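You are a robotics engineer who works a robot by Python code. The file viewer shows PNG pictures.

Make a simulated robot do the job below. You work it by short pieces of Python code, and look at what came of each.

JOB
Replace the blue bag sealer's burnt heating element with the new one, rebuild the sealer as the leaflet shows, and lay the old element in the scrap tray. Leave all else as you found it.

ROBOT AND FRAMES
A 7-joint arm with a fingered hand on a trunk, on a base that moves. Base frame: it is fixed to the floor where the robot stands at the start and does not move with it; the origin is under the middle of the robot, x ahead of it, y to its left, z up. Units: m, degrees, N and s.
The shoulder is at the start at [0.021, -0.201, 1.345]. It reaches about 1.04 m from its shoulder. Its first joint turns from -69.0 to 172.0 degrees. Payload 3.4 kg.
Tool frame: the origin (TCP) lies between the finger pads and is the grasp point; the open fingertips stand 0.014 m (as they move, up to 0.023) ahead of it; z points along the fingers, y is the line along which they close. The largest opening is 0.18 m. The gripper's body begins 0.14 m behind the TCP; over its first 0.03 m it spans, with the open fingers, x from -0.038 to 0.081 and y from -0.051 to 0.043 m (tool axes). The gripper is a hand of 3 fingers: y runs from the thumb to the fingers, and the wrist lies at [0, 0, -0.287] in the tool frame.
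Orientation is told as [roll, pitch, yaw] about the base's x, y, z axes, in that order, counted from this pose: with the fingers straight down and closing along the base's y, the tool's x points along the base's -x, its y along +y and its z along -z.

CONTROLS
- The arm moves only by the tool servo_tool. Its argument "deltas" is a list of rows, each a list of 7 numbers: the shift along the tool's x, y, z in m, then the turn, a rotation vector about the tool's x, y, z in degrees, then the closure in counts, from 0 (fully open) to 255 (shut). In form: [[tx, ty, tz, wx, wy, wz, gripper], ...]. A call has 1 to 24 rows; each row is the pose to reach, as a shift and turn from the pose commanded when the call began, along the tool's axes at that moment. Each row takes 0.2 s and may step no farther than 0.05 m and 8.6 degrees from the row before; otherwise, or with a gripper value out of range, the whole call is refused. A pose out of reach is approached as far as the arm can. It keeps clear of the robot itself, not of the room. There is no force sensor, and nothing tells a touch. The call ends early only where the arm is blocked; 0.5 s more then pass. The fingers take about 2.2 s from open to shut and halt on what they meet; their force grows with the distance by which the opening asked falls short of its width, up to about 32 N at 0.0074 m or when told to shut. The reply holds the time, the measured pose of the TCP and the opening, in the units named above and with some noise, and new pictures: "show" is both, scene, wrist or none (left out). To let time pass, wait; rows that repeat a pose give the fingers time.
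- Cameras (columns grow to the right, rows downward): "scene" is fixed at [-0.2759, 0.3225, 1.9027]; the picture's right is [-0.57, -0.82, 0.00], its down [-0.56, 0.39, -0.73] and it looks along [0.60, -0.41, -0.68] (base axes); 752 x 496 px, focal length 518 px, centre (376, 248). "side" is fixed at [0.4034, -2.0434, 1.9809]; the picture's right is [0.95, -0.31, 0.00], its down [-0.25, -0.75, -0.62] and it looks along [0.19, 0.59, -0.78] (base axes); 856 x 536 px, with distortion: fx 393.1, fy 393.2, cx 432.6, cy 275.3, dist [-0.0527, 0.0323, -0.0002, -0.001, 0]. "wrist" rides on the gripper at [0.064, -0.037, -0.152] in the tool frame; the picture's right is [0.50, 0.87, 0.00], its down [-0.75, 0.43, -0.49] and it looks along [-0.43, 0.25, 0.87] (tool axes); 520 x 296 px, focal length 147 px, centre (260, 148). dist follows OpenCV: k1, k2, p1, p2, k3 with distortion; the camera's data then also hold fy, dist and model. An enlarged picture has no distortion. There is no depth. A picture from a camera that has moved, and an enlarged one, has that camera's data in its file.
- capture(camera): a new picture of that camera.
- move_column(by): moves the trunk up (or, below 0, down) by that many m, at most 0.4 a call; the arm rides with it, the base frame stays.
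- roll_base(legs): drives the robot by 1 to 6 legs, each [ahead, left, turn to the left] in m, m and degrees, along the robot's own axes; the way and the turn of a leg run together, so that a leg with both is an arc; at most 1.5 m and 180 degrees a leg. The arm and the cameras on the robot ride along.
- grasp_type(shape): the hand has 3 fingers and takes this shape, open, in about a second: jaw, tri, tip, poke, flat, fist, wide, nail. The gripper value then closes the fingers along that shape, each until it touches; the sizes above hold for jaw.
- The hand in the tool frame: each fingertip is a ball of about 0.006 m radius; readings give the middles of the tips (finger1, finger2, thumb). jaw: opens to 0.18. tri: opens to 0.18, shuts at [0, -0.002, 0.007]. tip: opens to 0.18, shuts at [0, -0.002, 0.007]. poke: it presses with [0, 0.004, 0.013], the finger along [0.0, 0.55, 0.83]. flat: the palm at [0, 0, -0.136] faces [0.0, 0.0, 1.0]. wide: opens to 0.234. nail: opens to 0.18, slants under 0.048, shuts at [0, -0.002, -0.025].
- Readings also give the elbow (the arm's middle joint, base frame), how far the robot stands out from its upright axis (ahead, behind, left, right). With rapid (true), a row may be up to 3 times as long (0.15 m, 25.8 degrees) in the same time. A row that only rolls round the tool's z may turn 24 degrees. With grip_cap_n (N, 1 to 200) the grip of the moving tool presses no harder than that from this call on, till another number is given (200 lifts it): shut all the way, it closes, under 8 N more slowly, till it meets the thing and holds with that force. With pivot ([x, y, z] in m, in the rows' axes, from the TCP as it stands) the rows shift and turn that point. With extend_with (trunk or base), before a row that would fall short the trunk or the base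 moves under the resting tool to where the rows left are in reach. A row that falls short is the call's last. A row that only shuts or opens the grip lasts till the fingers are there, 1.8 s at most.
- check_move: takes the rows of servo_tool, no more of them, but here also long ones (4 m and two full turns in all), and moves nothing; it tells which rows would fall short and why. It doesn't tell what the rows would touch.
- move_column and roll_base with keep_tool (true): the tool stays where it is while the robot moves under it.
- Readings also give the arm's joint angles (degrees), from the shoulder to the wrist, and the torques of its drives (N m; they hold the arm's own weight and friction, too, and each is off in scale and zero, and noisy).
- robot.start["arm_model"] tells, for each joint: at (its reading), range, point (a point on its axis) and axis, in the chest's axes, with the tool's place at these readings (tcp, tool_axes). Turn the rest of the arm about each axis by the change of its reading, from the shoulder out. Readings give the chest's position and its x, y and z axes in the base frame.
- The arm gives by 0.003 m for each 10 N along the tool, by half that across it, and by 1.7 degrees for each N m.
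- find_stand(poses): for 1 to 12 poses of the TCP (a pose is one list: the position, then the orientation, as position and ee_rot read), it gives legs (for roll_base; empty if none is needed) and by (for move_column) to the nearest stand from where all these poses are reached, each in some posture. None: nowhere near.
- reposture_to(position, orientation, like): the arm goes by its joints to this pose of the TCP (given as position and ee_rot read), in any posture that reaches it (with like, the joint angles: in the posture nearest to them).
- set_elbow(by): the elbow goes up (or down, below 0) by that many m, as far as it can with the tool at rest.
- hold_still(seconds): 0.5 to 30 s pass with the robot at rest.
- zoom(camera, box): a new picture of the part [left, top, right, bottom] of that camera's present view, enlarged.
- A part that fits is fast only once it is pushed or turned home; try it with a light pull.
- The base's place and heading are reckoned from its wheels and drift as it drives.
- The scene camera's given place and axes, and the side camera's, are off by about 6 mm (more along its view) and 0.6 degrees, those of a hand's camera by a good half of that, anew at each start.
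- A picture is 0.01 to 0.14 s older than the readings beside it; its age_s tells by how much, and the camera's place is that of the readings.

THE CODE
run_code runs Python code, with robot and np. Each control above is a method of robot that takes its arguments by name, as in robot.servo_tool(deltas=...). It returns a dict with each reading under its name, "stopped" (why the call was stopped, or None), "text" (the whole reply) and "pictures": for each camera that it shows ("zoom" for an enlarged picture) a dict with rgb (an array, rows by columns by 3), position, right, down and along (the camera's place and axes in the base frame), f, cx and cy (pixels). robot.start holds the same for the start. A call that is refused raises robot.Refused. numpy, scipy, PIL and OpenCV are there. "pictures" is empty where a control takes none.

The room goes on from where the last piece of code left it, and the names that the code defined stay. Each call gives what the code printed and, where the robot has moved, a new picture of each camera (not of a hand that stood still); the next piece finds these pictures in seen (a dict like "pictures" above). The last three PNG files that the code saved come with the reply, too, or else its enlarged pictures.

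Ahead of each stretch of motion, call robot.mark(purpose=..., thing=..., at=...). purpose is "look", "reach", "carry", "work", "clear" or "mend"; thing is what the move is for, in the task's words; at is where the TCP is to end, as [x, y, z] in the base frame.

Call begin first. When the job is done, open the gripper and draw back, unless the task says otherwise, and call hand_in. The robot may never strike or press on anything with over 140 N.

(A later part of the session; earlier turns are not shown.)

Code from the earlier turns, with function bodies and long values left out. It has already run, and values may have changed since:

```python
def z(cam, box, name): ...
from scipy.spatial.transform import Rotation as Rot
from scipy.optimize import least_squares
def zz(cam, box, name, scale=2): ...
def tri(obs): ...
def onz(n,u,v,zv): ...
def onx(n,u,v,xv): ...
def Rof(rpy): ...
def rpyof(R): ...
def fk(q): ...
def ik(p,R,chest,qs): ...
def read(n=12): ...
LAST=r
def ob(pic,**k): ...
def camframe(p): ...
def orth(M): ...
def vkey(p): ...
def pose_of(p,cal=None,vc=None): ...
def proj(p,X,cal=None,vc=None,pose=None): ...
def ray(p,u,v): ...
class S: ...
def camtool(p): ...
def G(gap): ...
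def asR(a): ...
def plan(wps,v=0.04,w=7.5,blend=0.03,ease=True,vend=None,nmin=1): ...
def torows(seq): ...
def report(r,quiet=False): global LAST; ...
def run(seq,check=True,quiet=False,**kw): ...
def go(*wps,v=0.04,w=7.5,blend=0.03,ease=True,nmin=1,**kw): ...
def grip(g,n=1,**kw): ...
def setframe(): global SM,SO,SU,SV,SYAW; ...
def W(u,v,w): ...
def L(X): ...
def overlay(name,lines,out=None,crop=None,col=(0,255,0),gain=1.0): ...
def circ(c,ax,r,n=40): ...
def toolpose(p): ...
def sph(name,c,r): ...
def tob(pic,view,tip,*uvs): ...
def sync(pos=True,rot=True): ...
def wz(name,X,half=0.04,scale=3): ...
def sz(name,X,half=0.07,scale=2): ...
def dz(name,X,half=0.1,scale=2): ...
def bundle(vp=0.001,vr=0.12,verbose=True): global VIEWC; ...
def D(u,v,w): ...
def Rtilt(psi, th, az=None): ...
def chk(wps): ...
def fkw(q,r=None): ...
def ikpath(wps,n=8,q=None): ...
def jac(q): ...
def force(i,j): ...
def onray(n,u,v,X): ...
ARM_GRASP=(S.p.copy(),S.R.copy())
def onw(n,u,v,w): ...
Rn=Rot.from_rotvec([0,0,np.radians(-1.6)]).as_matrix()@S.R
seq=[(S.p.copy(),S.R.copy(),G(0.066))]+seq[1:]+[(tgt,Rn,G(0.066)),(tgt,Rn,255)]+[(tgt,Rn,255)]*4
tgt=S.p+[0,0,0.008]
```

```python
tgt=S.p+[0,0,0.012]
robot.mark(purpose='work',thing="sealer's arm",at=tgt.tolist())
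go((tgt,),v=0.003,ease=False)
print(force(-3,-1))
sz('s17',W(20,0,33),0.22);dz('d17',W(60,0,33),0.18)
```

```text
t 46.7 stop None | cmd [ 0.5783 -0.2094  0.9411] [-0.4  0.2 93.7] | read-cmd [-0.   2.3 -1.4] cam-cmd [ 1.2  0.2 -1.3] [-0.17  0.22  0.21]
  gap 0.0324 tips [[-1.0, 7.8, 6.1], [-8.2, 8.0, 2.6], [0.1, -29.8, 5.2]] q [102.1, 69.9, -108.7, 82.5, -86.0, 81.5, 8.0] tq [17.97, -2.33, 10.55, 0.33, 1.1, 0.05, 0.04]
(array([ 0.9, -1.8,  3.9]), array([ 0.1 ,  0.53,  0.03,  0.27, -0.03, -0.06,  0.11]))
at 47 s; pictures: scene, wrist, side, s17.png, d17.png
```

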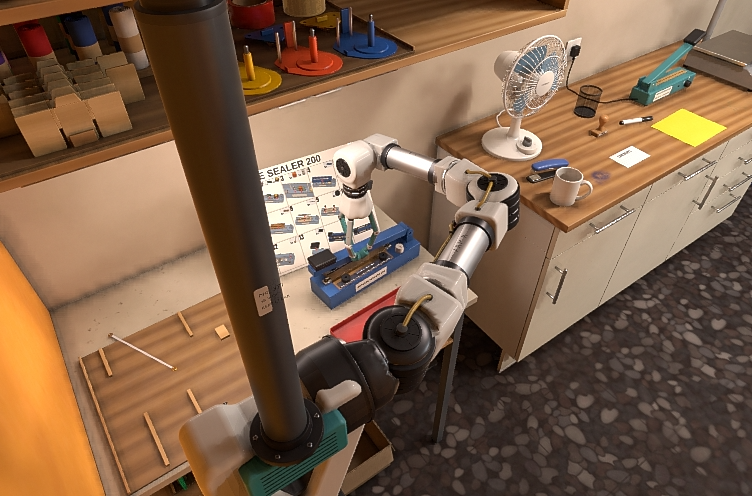

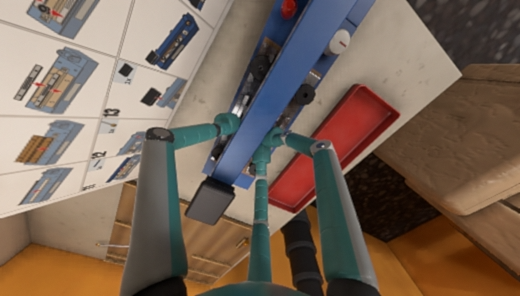

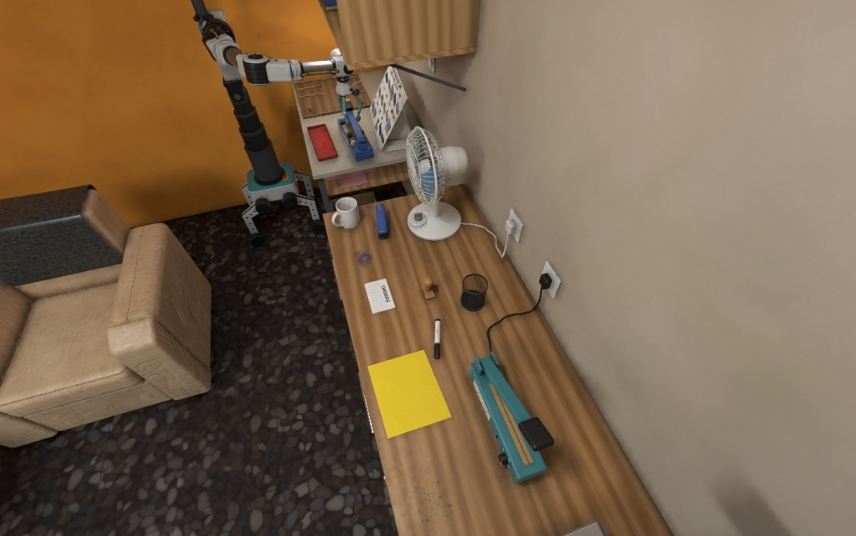

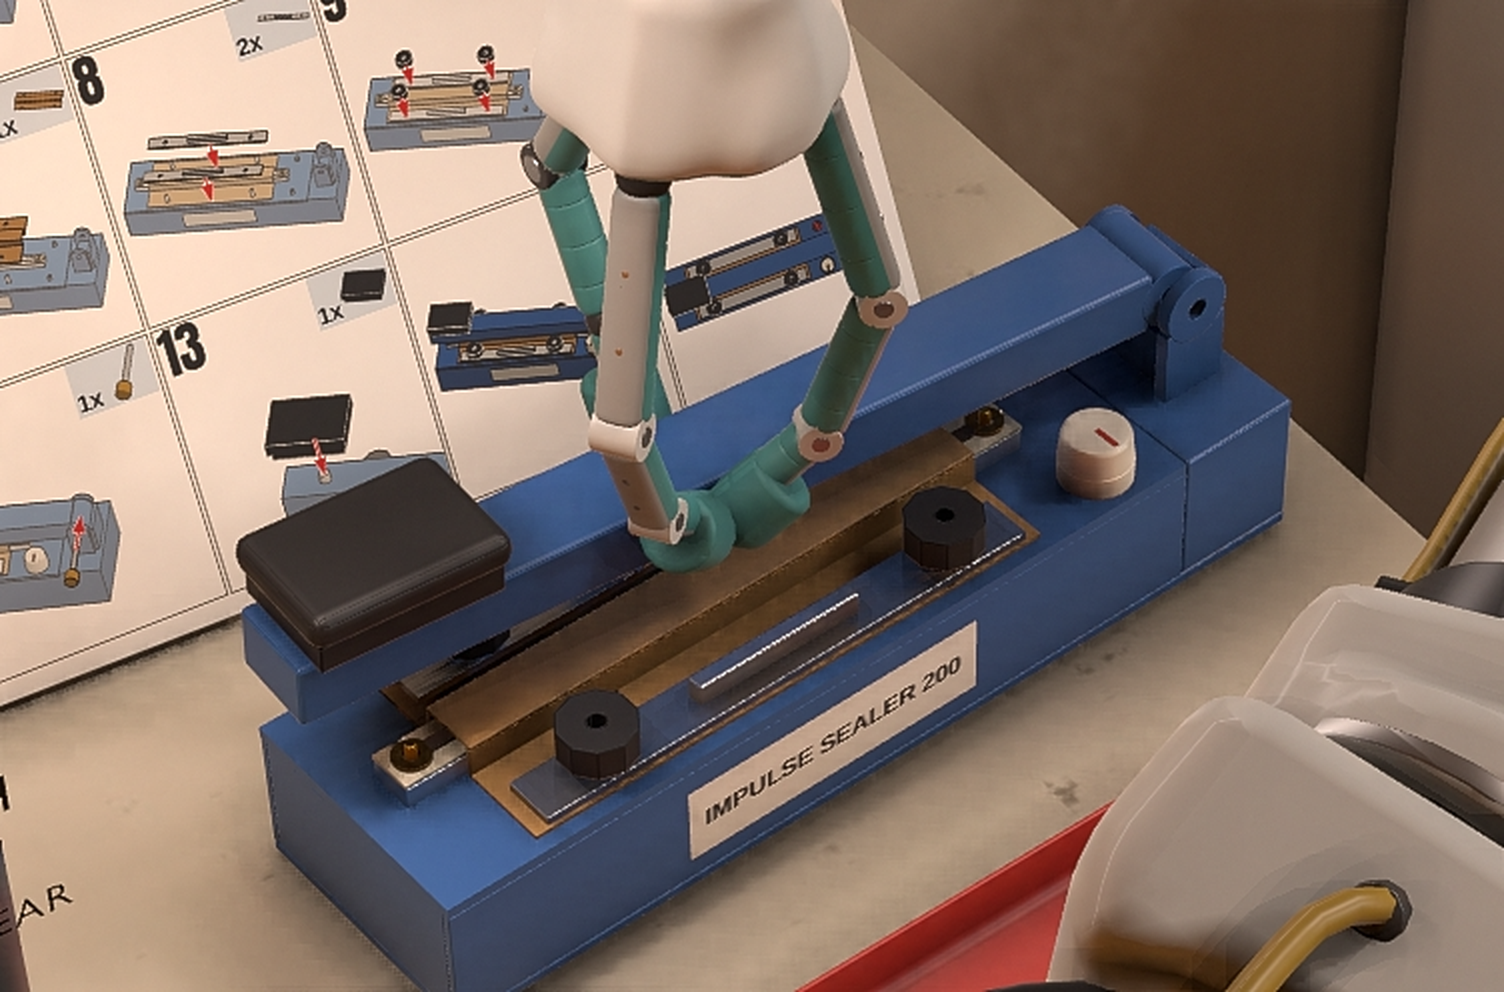

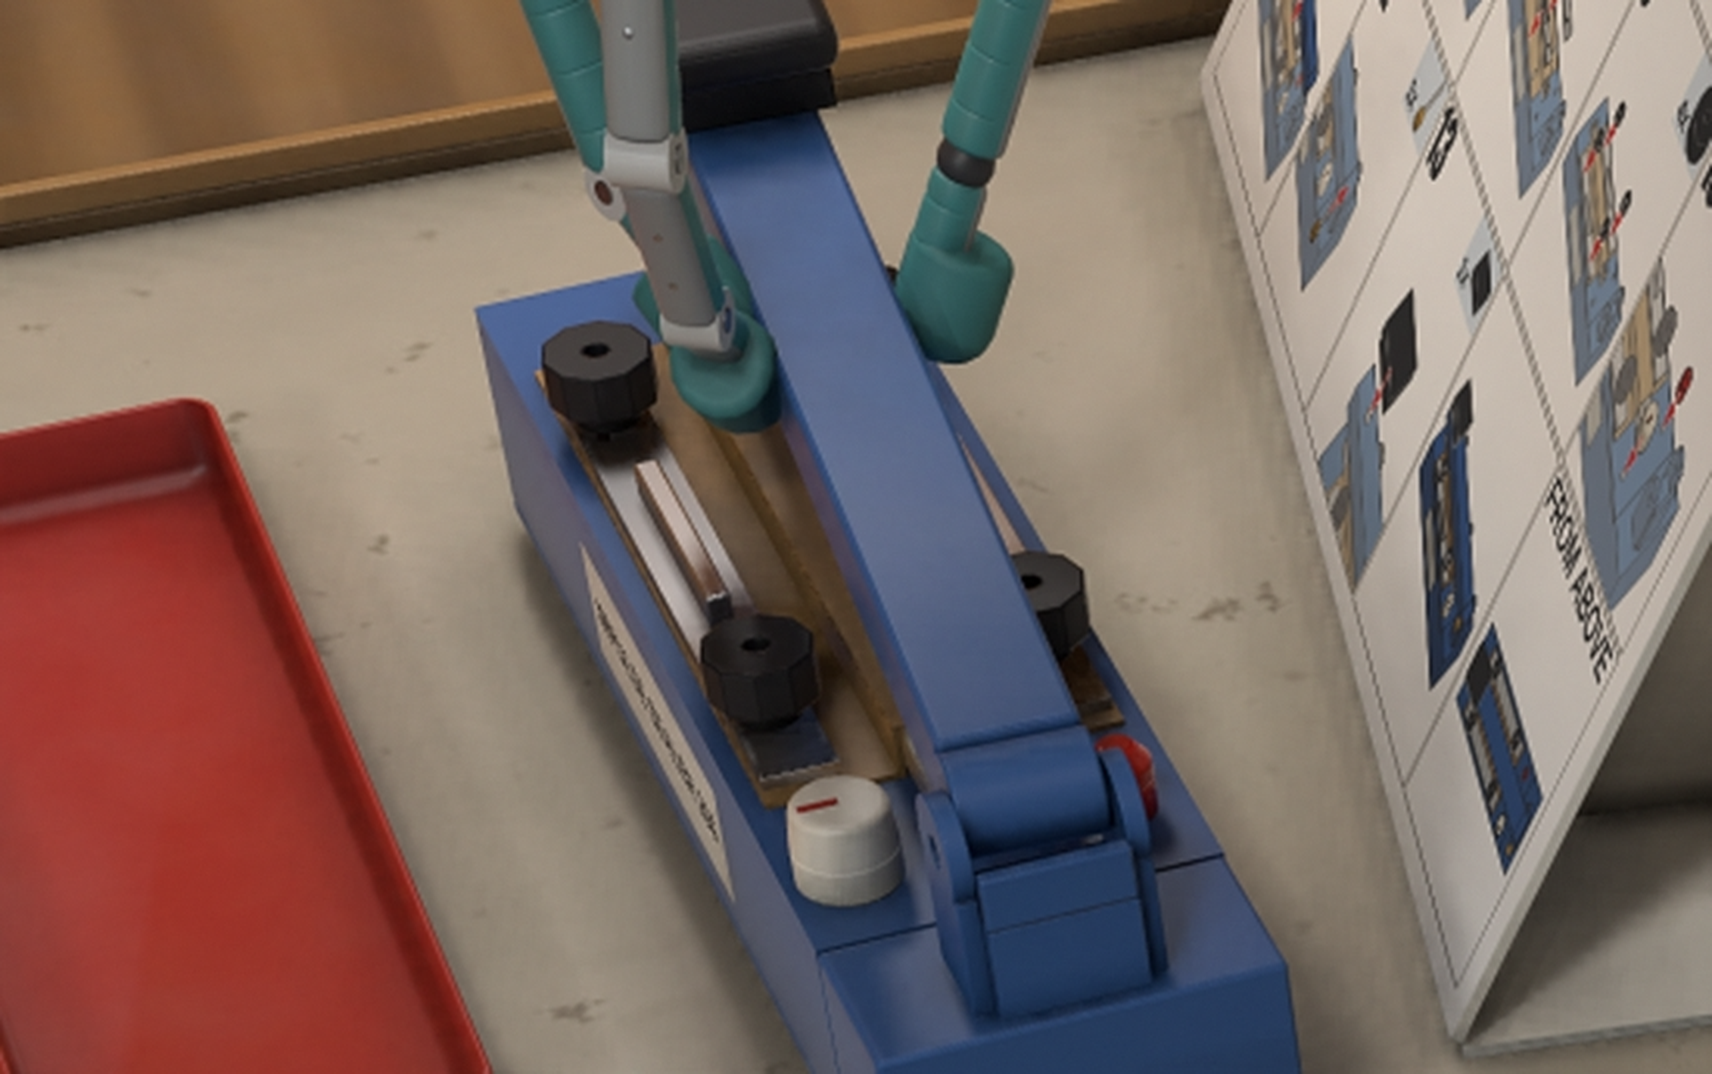

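```python
Rn=Rot.from_rotvec([0,0,np.radians(2.8)]).as_matrix()@S.R
p1=S.p+D(0,-8,8);tgt=S.p+D(0,-8,28)
robot.mark(purpose='work',thing="sealer's arm",at=tgt.tolist())
go((p1,Rn),(tgt,),v=0.005,ease=False,blend=0.004)
print(force(-4,-1))
sz('s18',W(20,0,50),0.22);dz('d18',W(60,0,50),0.18)
```

```text
t 48.6 stop None | cmd [ 0.5704 -0.2102  0.9691] [-0.4  0.2 96.5] | read-cmd [-0.4  1.9 -0.3] cam-cmd [0.5 0.9 0. ] [ 0.08  0.48 -0.11]
  gap 0.0336 tips [[-1.4, 7.0, 6.3], [-6.9, 7.3, 2.7], [0.1, -30.5, 6.1]] q [104.1, 71.2, -107.7, 84.1, -85.9, 84.7, 5.7] tq [17.5, -4.14, 10.93, -0.13, 1.22, 0.1, -0.07]
(array([ 0.5, -1.4,  3.7]), array([-0.36, -0.97,  0.29, -0.32, -0.02,  0.11,  0.  ]))
at 49 s; pictures: scene, wrist, side, s18.png, d18.png
```

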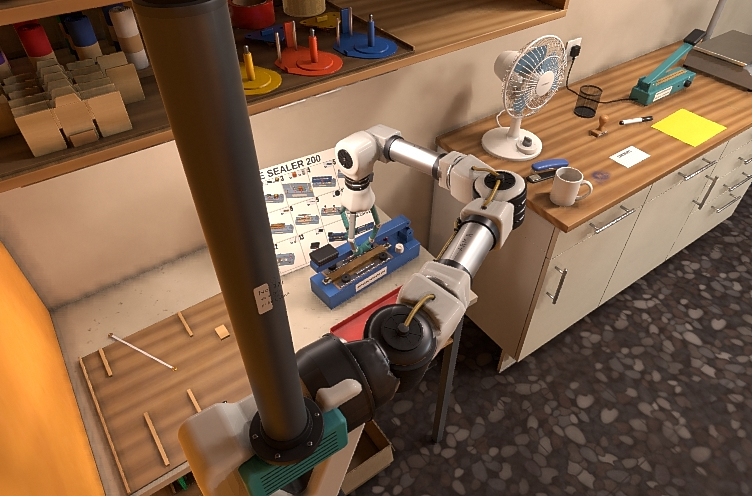

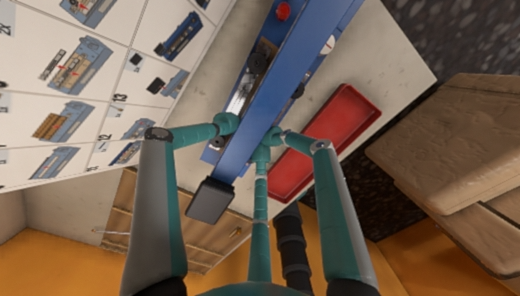

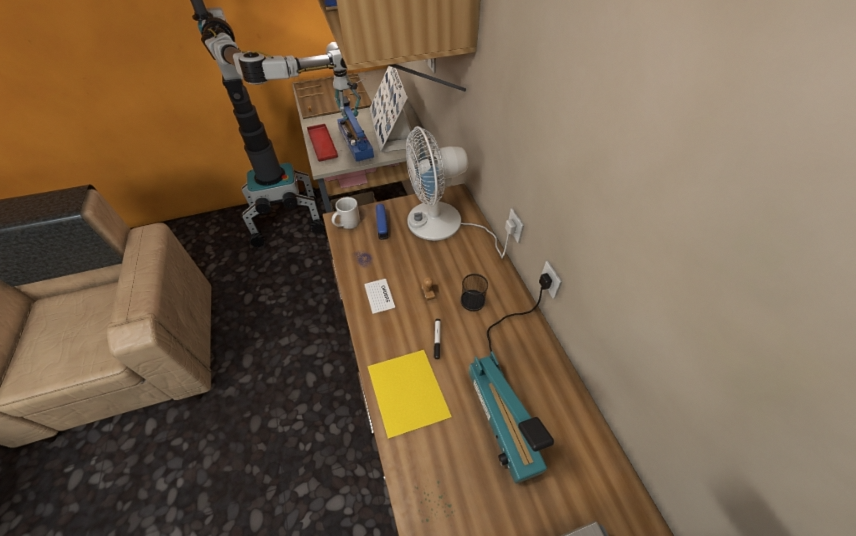

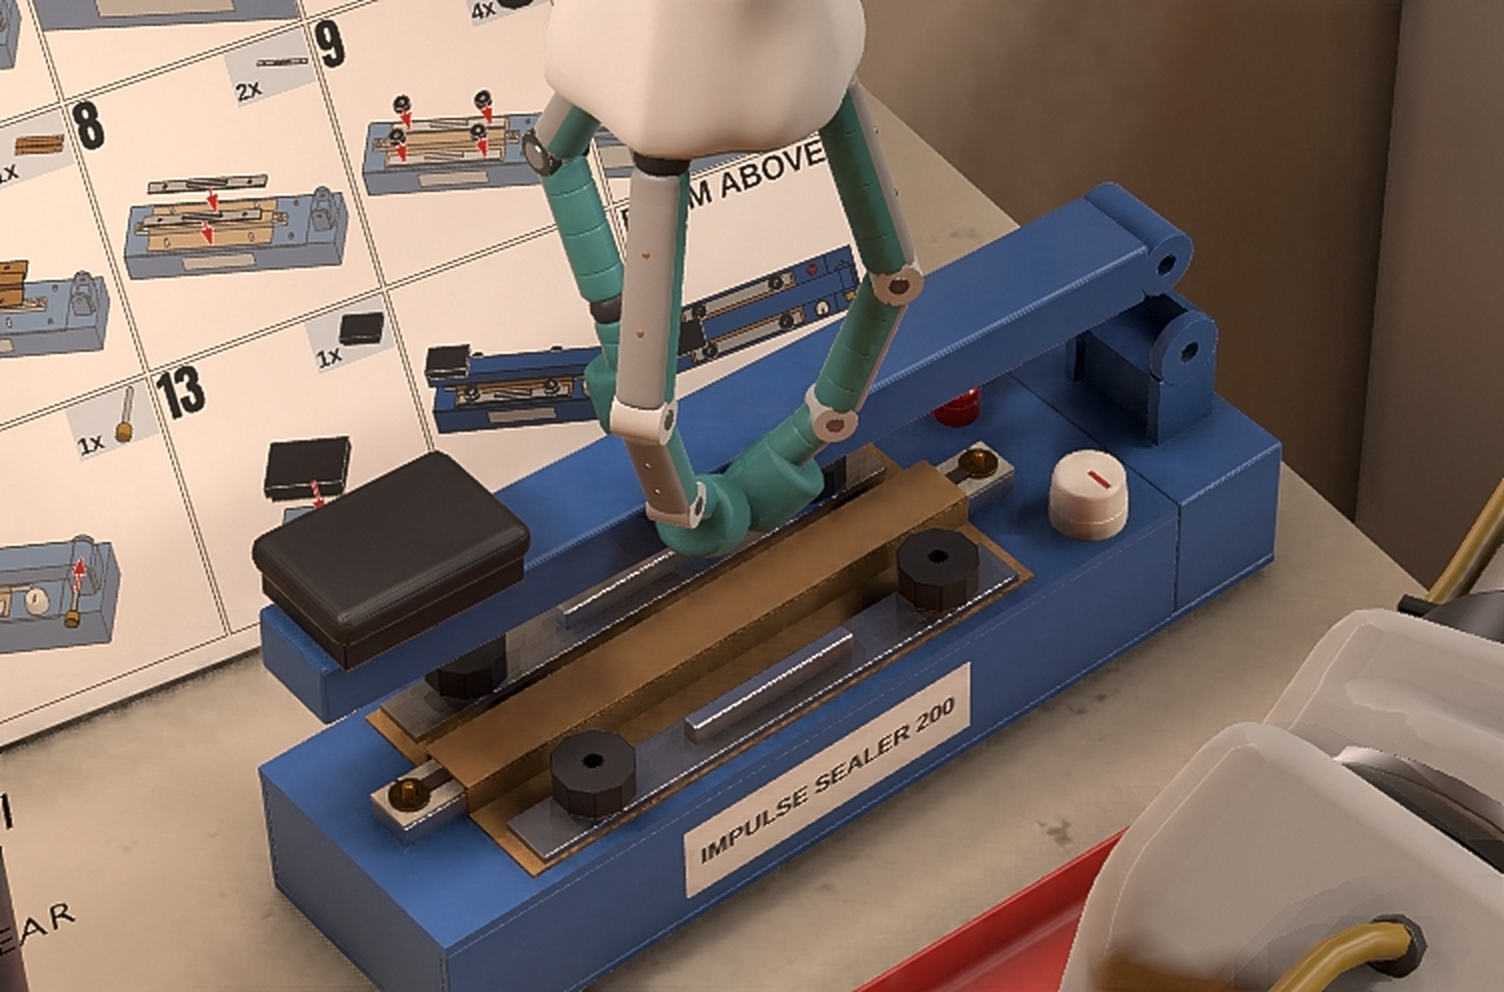

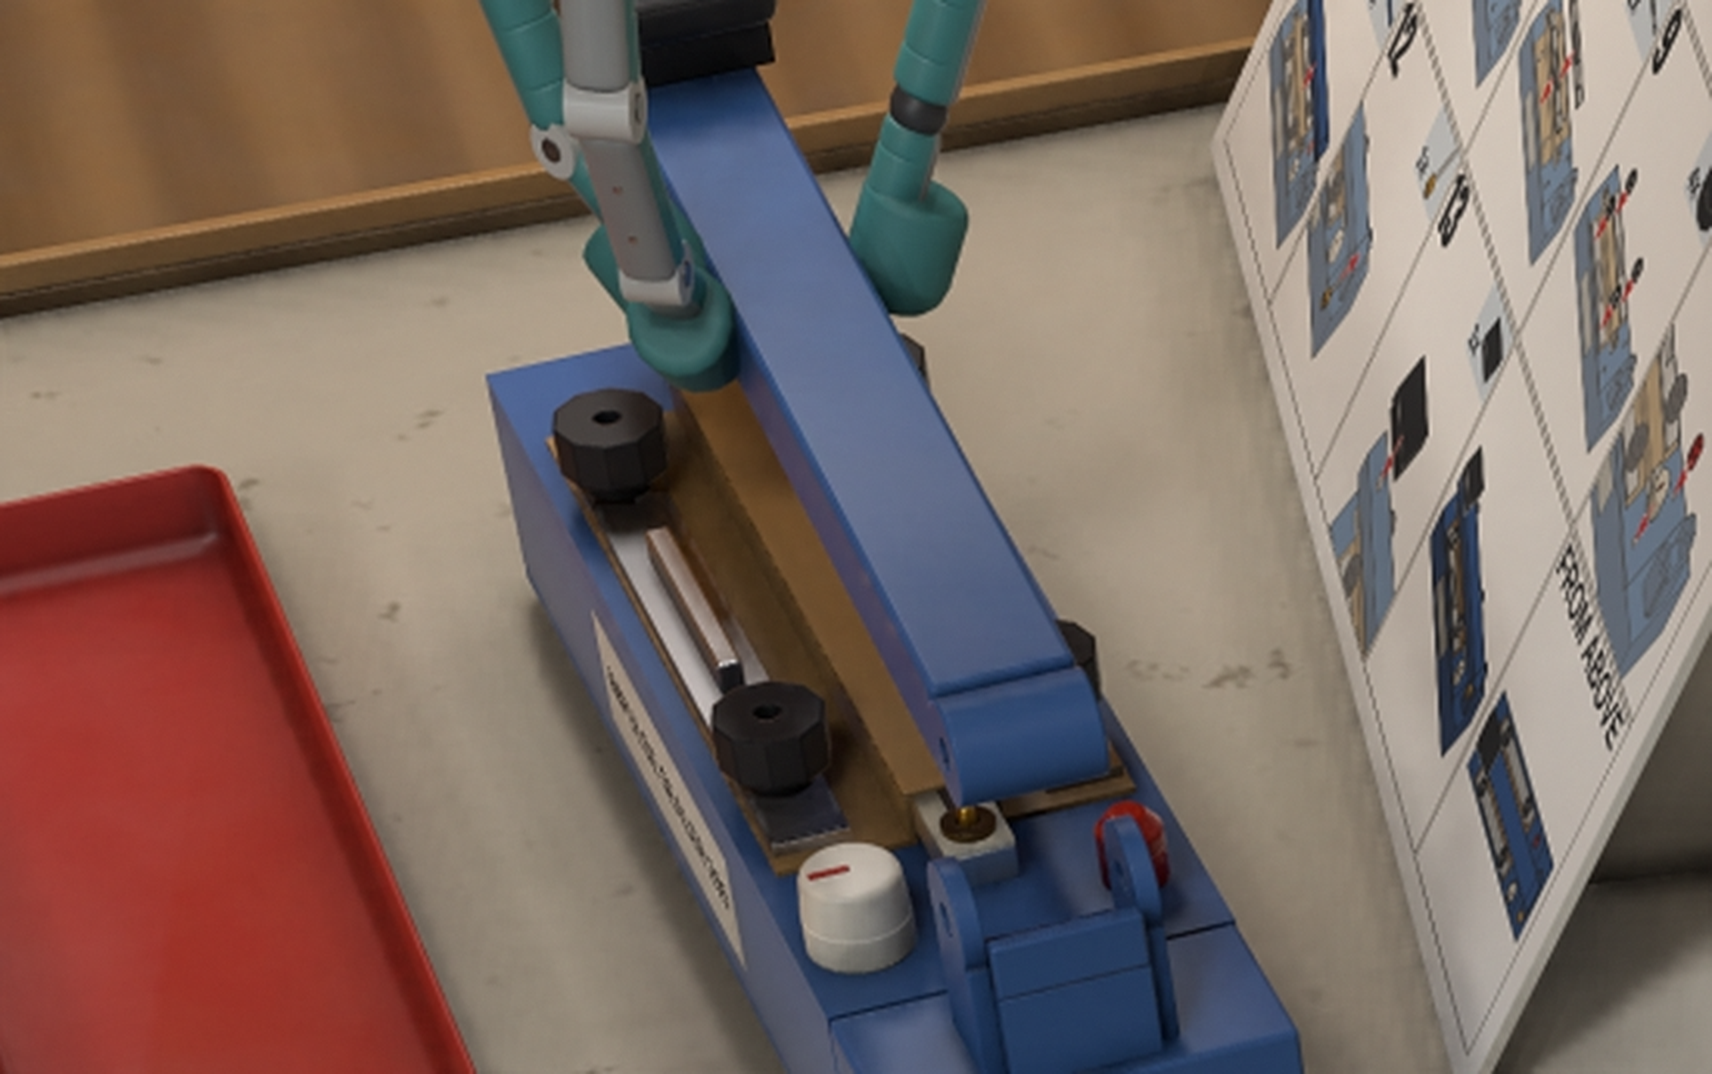

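```python
def fitbody(model,obs,x0=None,prior=None):
    # model: name->point (mm, sealer axes); returns R,t in sealer frame (mm)
    def f(x):
        R=Rot.from_rotvec(np.radians(x[3:])).as_matrix();r=[]
        for pic,n,u,v in obs: r+=list((proj(pic,W(*(R@np.array(model[n],float)+x[:3])))-[u,v])/2)
        if prior is not None: r+=list((x-np.array(prior[0]))/np.array(prior[1]))
        return np.array(r)
    s=least_squares(f,np.zeros(6) if x0 is None else np.array(x0,float),loss='soft_l1',f_scale=2)
    sd=np.sqrt(np.diag(np.linalg.pinv(s.jac.T@s.jac)))
    print('fit',s.x.round(2),'sd',sd.round(2),'res',(s.fun[:2*len(obs)]*2).round(0))
    return s.x
ARM={'Ltf':(-134.4,-14.6,42.5),'Lbf':(-134.4,-14.6,22.6),'Ltb':(-134.2,15.3,42.5),'Rtf':(167,-14.6,42.8),'Rtb':(167.3,15.5,42.8),'bore':(174.6,-14.6,33)}
x=fitbody(ARM,[('s18','Ltf',324,672),('s18','Lbf',328,724),('s18','Ltb',262,617),('s18','Rtf',1145,243),('s18','Rtb',1084,200),('s18','bore',1166,264),('d18','Rtf',930,695),('d18','Rtb',1075,657),('d18','bore',945,752)],[0,0,40,0,0,0])
R=Rot.from_rotvec(np.radians(x[3:])).as_matrix()
print([(R.T@(L(S.pc+S.Rc@np.array(t))-x[:3])).round(1) for t in LAST['fingertips']],L(S.pc))
```

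```text
fit [-6.53  1.1  42.35 -1.18  2.58 -0.34] sd [0.47 0.84 0.57 1.11 0.2  0.17] res [ 0.  1. -0.  2. -0. -3.  3.  4. -1. -1. -1. -1.  1. -5. -4.  5.  2. -0.]
[array([  3.1, -17.1,  34.6]), array([ -2.6, -17.6,  37.9]), array([ 3.7, 20.4, 35.5])] [-0.7289 -8.2545 83.3836]
at 49 s; pictures: none, as the robot has not moved
```

```python
Rn=Rot.from_rotvec([0,0,np.radians(-2.5)]).as_matrix()@Rot.from_rotvec(SV*np.radians(-2.5)).as_matrix()@S.R
tgt=np.array([0.520,0.285,0.870])
robot.mark(purpose='carry',thing="sealer's arm",at=[0.52,0.285,0.862])
go(([0.555,-0.10,0.975],),([0.525,0.17,0.96],Rn),([0.520,0.285,0.92],),(tgt,),v=[0.025,0.03,0.03,0.012],blend=0.06)
print(LAST['elbow'])
sz('s19',np.array([0.53,0.27,0.85]),0.25);dz('d19',np.array([0.53,0.27,0.85]),0.2)
```

```text
t 54.0 stop None | cmd [0.52  0.285 0.87 ] [-0.4  2.7 94. ] | read-cmd [-1.8  1.  -1.3] cam-cmd [-1.6  0.2 -2. ] [ 0.06 -0.04  0.02]
  gap 0.033 tips [[2.6, 5.6, 7.0], [-3.3, 6.2, 2.5], [0.2, -32.1, 5.3]] q [93.7, 16.4, -108.4, 91.6, -89.8, 74.7, 71.1] tq [23.43, 0.24, 10.18, 0.74, 1.07, 0.1, -0.04]
[0.4518, -0.0318, 1.2676]
at 54 s; pictures: scene, wrist, side, s19.png, d19.png
```

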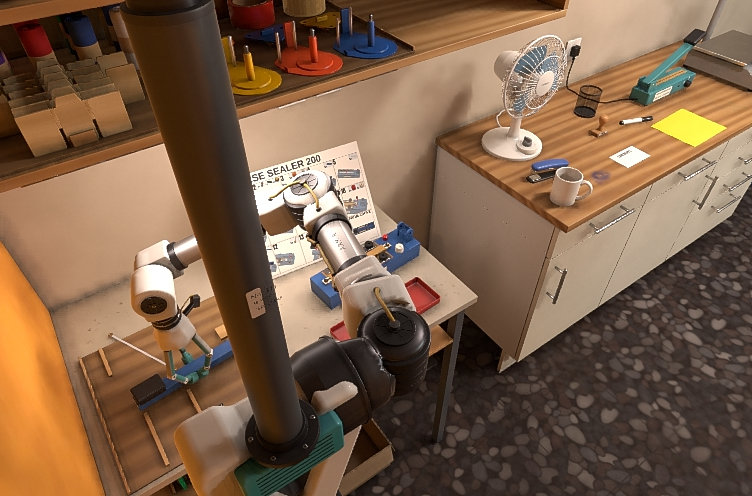

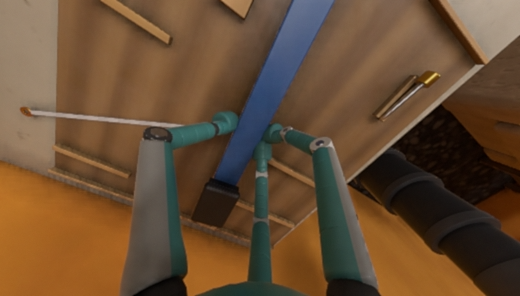

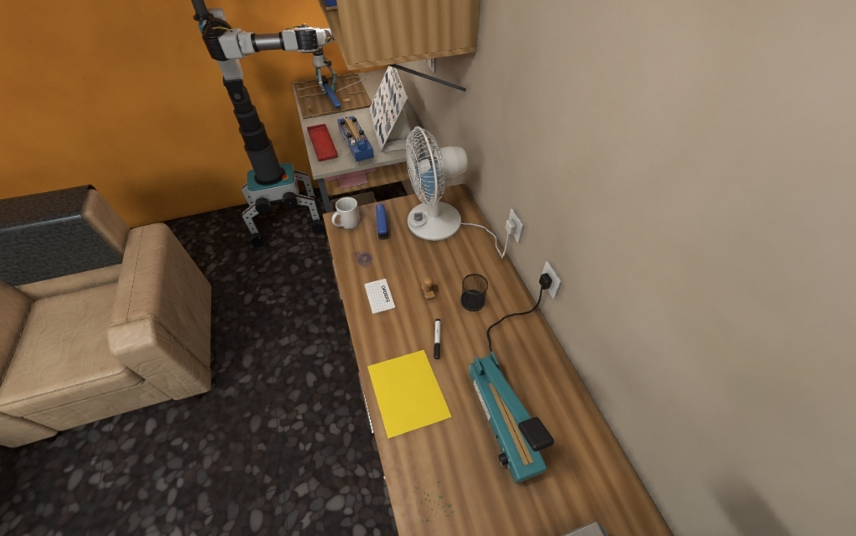

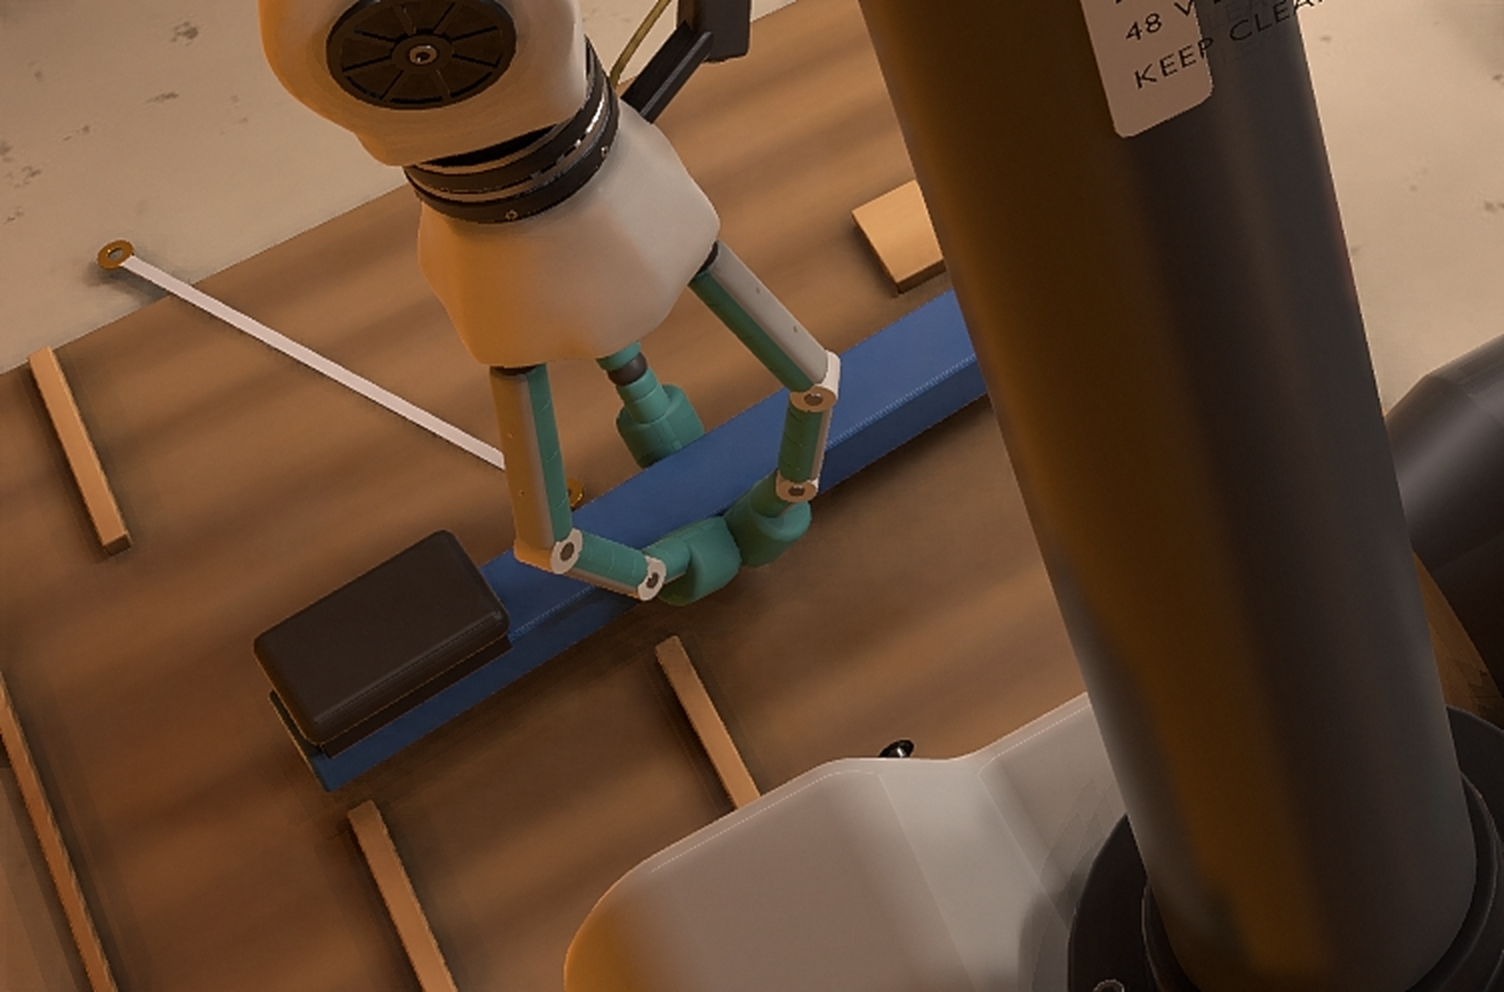

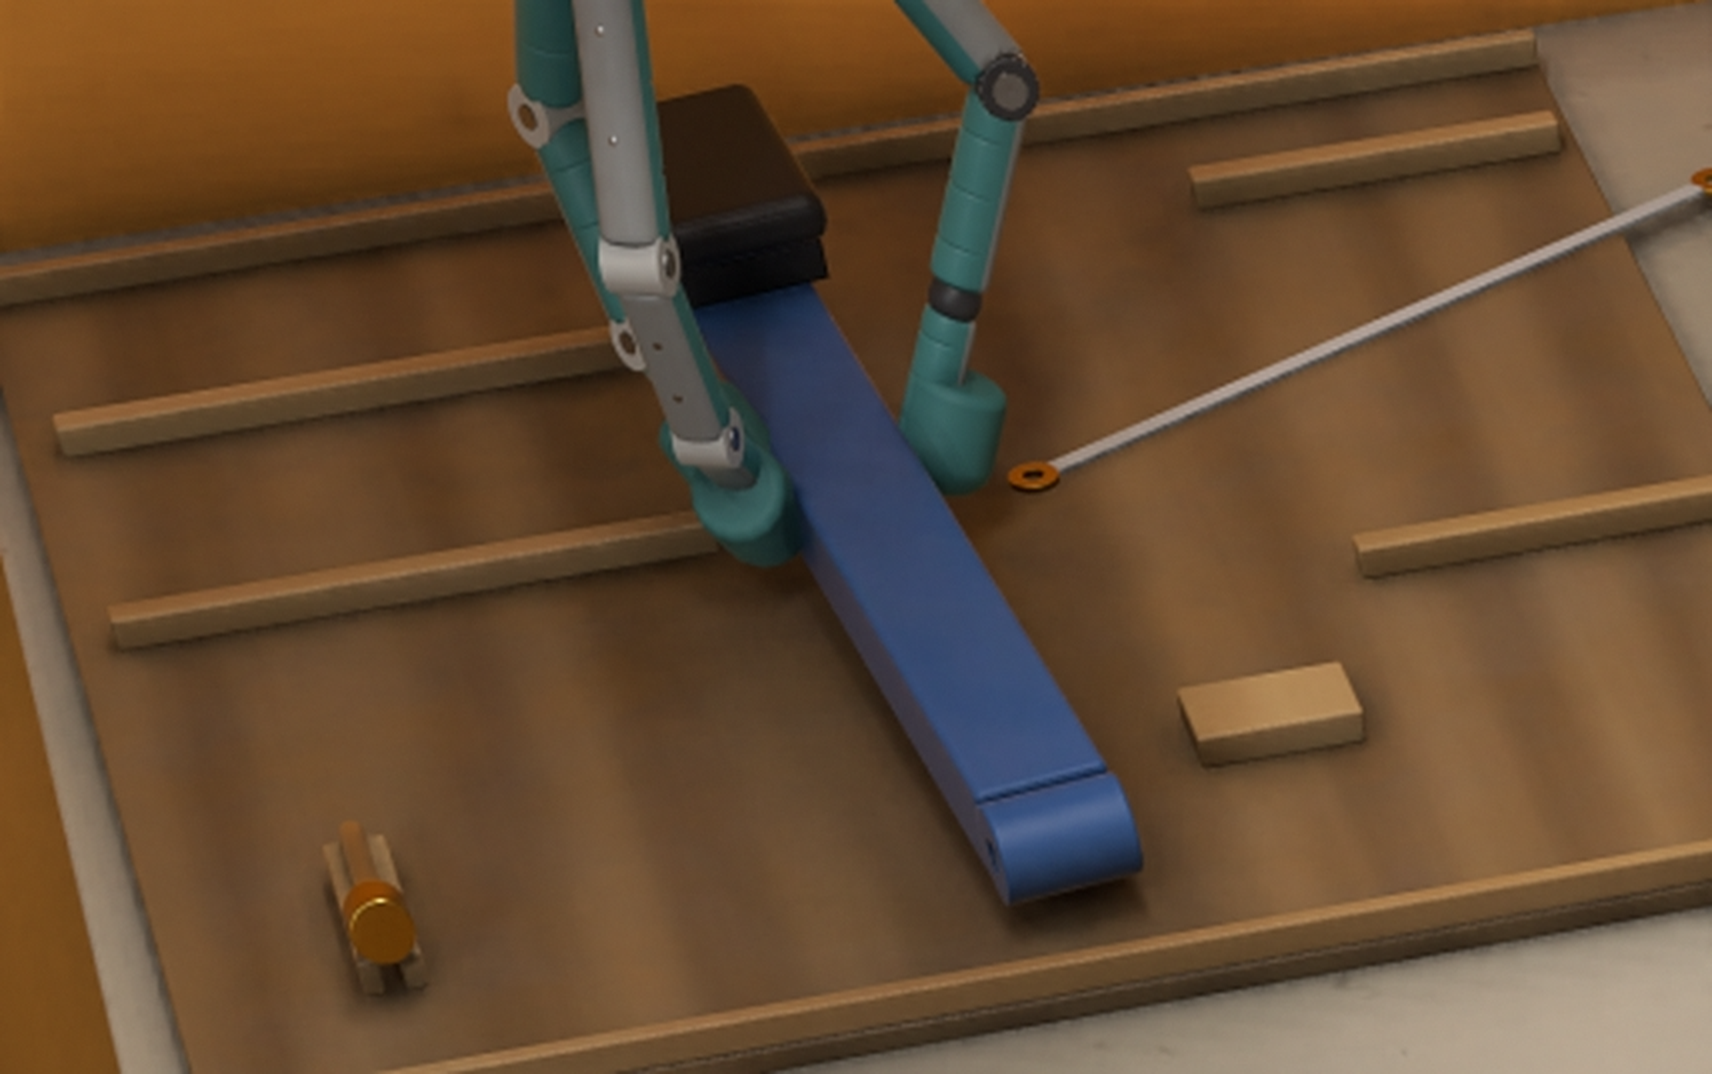

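```python
ARM.update({'padFRb':(-70.2,-19.4,44.0),'padBRb':(-70.2,20.2,44.0)})
x0=np.r_[L([0.53,0.285,0.83]),0,0,0]
x=fitbody(ARM,[('s19','Ltf',321,762),('s19','Lbf',330,790),('s19','Ltb',270,693),('s19','padFRb',512,645),('d19','Rtf',977,803),('d19','Rtb',1106,768),('d19','bore',991,850),('d19','padBRb',828,277)],x0)
R=Rot.from_rotvec(np.radians(x[3:])).as_matrix()
print([(R.T@(L(S.pc+S.Rc@np.array(t))-x[:3])).round(1) for t in LAST['fingertips']])
print([W(*(R@np.array(p)+x[:3])) for p in [(-95,0,14.5),(95,0,14.5),(175,0,21),(-134,-15,22.6)]])
```

```text
fit [-499.52   -1.86  -57.77   -0.01    1.98    1.71] sd [0.4  0.99 0.43 1.18 0.15 0.13] res [-9. -3.  0.  3.  3.  0.  3.  2. -0. -6. -2.  1.  3.  3.  1. -1.]
[array([  2.7, -17.3,  33.2]), array([ -3.6, -17.6,  37.2]), array([ 2.3, 20.4, 35.1])]
[array([0.518 , 0.3816, 0.8457]), array([0.5417, 0.1932, 0.8392]), array([0.5517, 0.1136, 0.8429]), array([0.4983, 0.4181, 0.8552])]
at 54 s; pictures: none, as the robot has not moved
```

```python
tgt=S.p+[0,0,-0.0075]
robot.mark(purpose='carry',thing="sealer's arm",at=tgt.tolist())
go((tgt,),v=0.003,ease=False)
ARM_SET=(S.p.copy(),S.R.copy())
print(force(-2,-1))
up=tgt+[0,0,0.05]
robot.mark(purpose='clear',thing="sealer's arm",at=up.tolist())
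seq=[(S.p.copy(),S.R.copy(),G(0.064))];S.g=G(0.064)
seq+=plan([(up,)],v=0.015)
run(seq)
sz('s20',np.array([0.53,0.27,0.85]),0.25);dz('d20',np.array([0.53,0.27,0.85]),0.2)
```

```text
t 55.2 stop None | cmd [0.52   0.285  0.8625] [-0.4  2.7 94. ] | read-cmd [-1.9  0.6  0.6] cam-cmd [-2.   0.   0.4] [-0.12 -0.05 -0.03]
  gap 0.0329 tips [[2.6, 5.6, 7.0], [-3.3, 7.0, 1.6], [0.2, -32.1, 5.3]] q [93.2, 16.2, -108.7, 91.2, -90.2, 74.4, 71.0] tq [21.26, 0.0, 8.91, 0.05, 0.55, -0.25, -0.12]
(array([-0.7,  1.3, -5.5]), array([-0.25, -0.15,  0.22, -0.22,  0.04,  0.05, -0.08]))
t 58.6 stop None | cmd [0.52   0.285  0.9125] [-0.4  2.7 94. ] | read-cmd [-2.3  2.1 -2. ] cam-cmd [-1.5  0.5 -1.1] [ 0.   -0.04  0.04]
  gap 0.0645 tips [[33.1, 18.9, 6.9], [-31.9, 19.1, 7.5], [0.2, -38.9, 6.4]] q [96.8, 17.3, -106.0, 93.1, -87.1, 77.8, 71.0] tq [22.33, 0.81, 9.36, 0.45, 0.99, 0.21, -0.03]
at 59 s; pictures: scene, wrist, side, s20.png, d20.png
```

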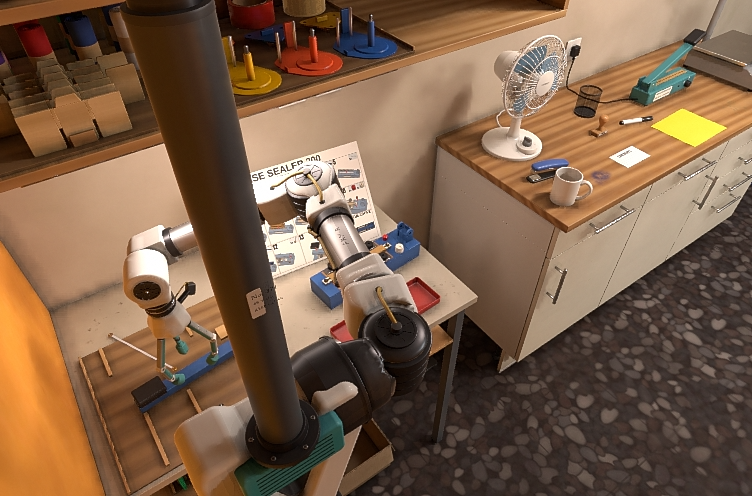

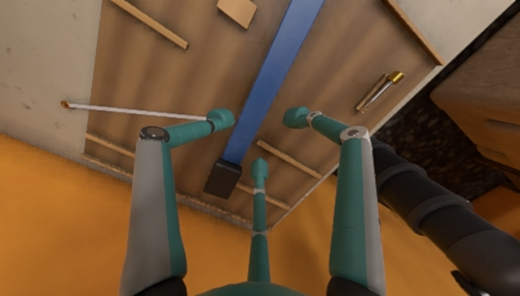

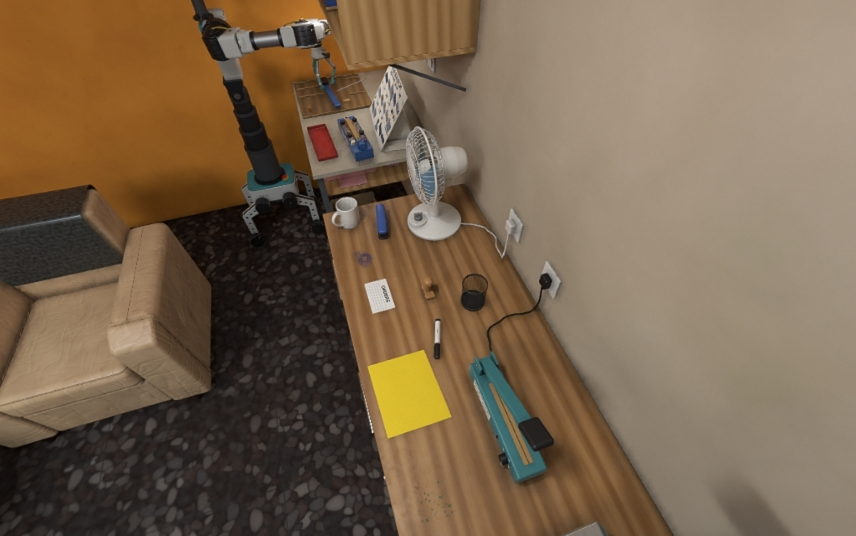

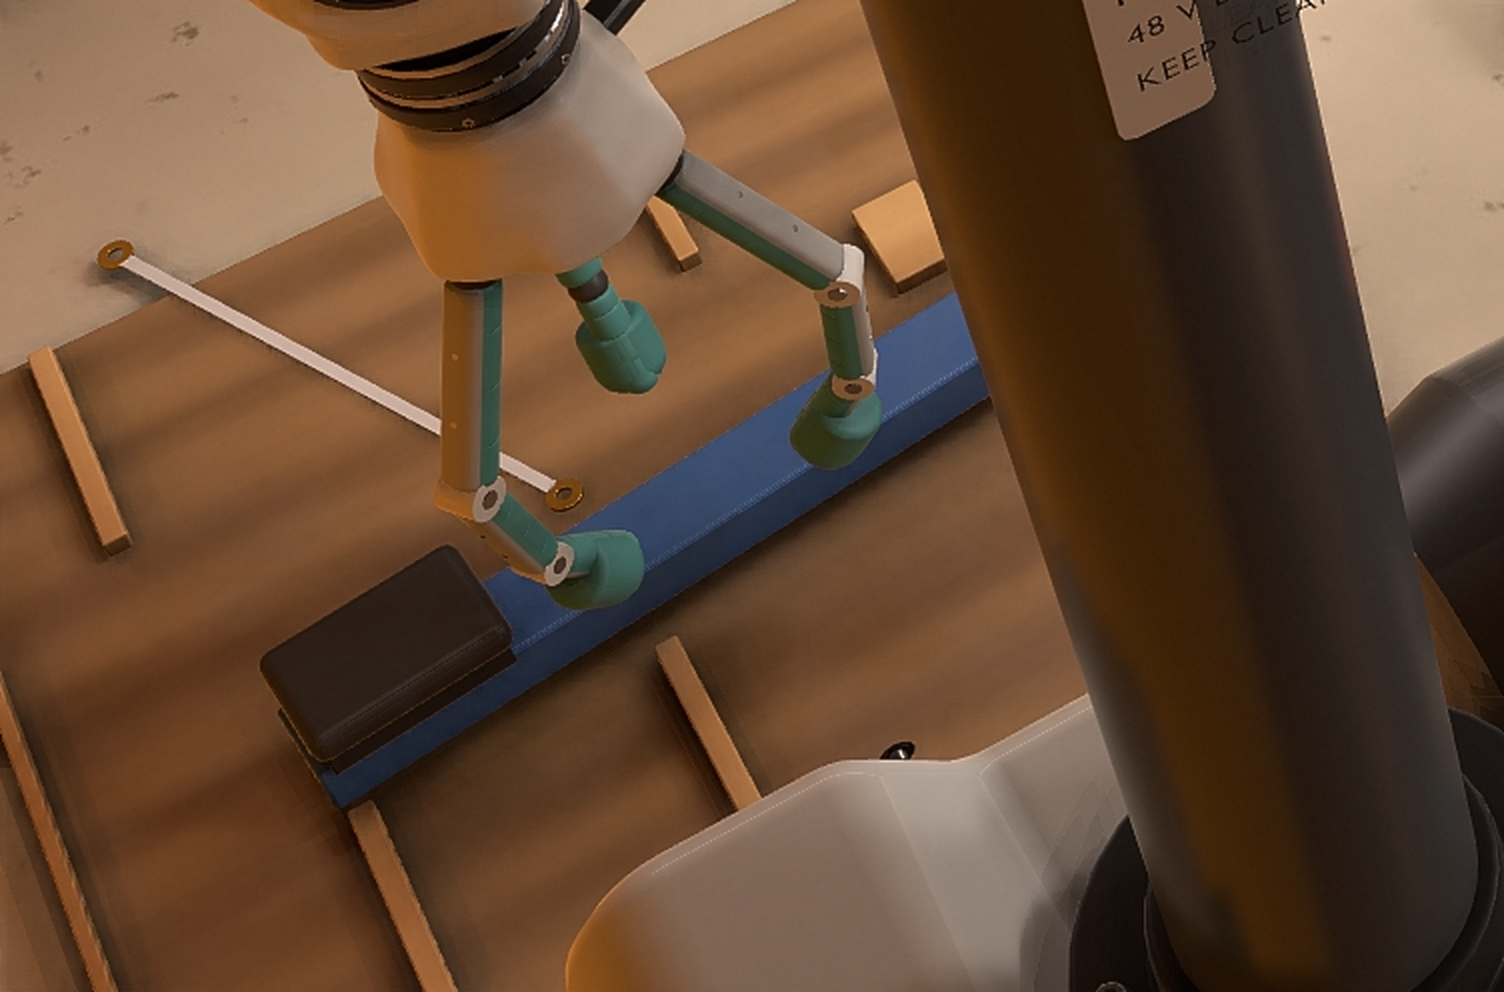

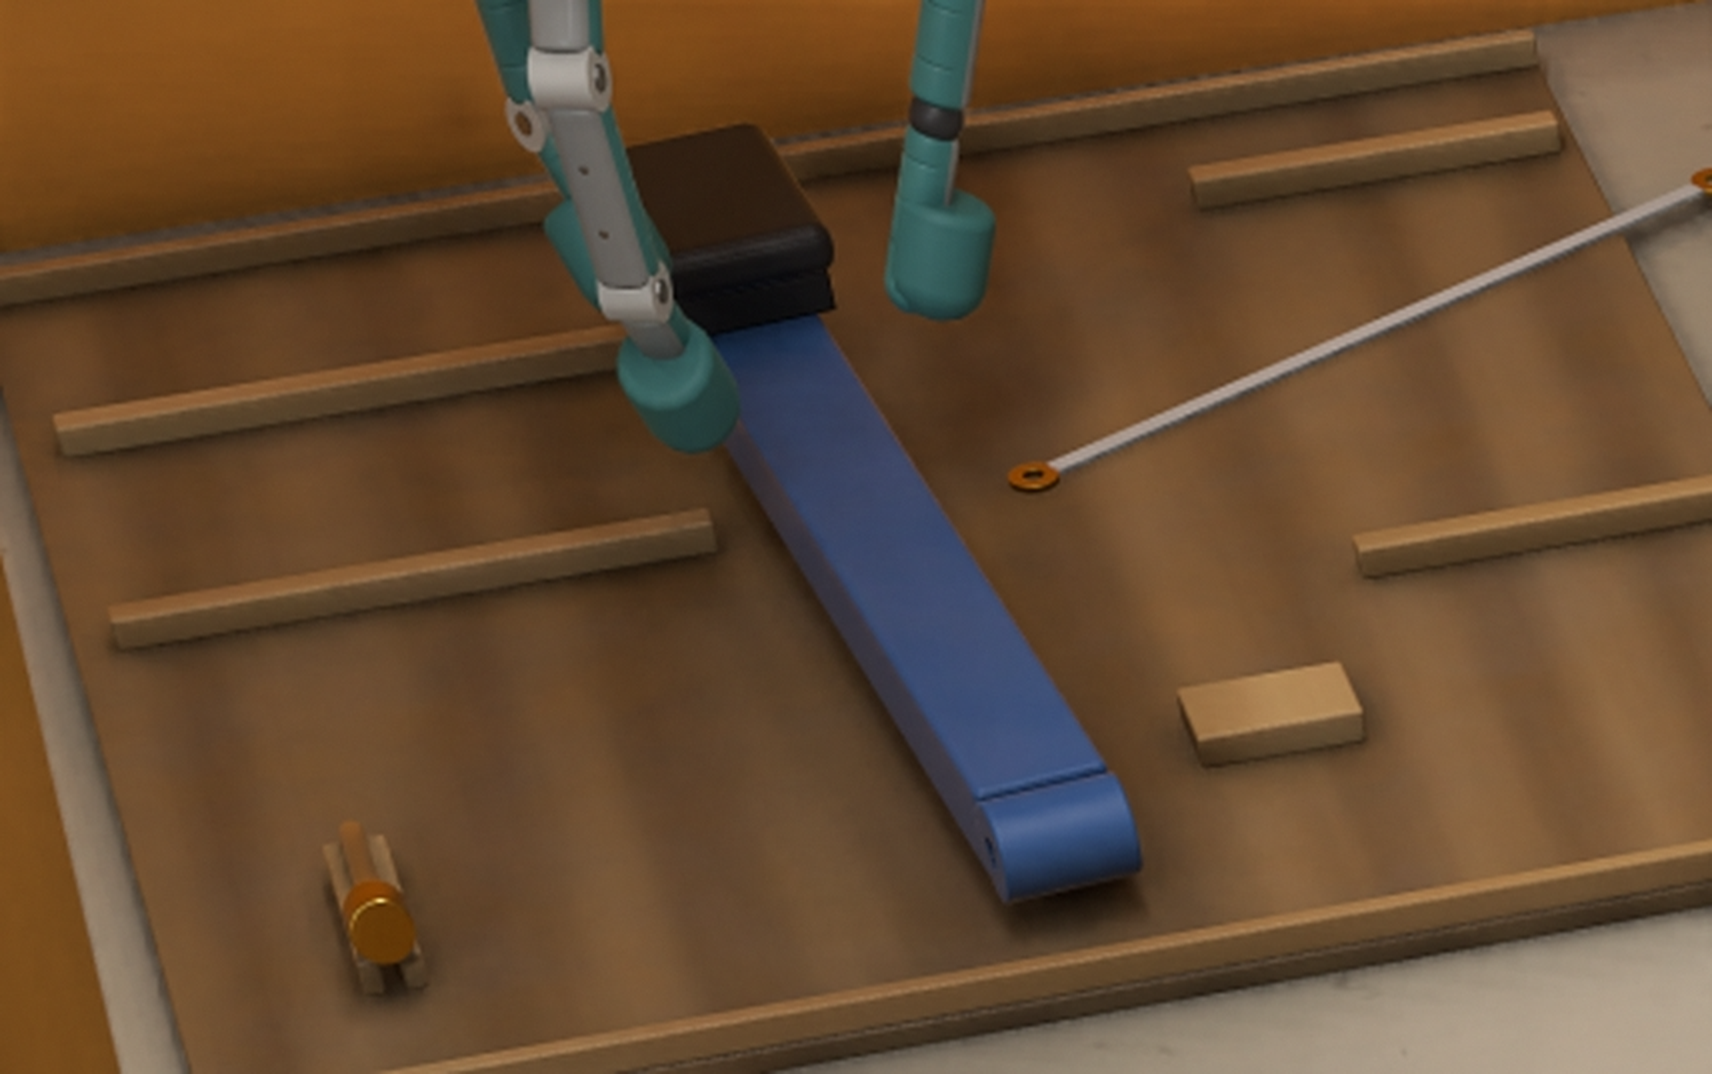

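```python
zz('wrist',[50,70,240,150],'w20a',3);zz('wrist',[340,55,430,125],'w20b',3)
x=fitbody(ARM,[('s20','Ltf',332,779),('s20','Lbf',340,808),('s20','Ltb',278,712),('s20','padFRb',516,659),('d20','Rtf',976,802),('d20','Rtb',1105,767),('d20','bore',990,849),('d20','padBRb',834,308)],x)
ARM_POSE=x.copy();R=Rot.from_rotvec(np.radians(x[3:])).as_matrix()
print([W(*(R@np.array(p)+x[:3])) for p in [(-95,0,14.5),(95,0,14.5),(175,0,21),(-134,-15,22.6)]])
for o in [[('a2',1458,618),('w1b',1405,272),('d14',163,412)],[('a3',900,848),('w1a',1280,38),('w2b',980,85)],[('w12',238,128),('d14',1250,497)]]: print(tri(o))
```

```text
fit [-498.81   -2.15  -63.34   -0.31    0.09    1.72] sd [0.4  0.97 0.42 1.16 0.14 0.12] res [-12.  -2.  -0.   1.   3.  -0.   4.   3.  -0.  -7.  -2.   1.   3.   3.   1.  -1.]
[array([0.5178, 0.3814, 0.837 ]), array([0.5415, 0.1929, 0.8367]), array([0.5516, 0.1135, 0.8431]), array([0.4981, 0.4182, 0.8453])]
(array([ 0.4552, -0.1982,  0.9308]), [0.040216224405706144, 0.051475386076320725, 0.03855489143136141])
(array([ 0.4995, -0.2949,  0.8669]), [0.011458087311862378, 0.016157777698699433, 0.009373468314371641])
(array([ 0.6723, -0.1717,  0.8311]), [0.00010676932945059748, 0.00010676932945074196])
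at 59 s; pictures: w20a.png, w20b.png
```

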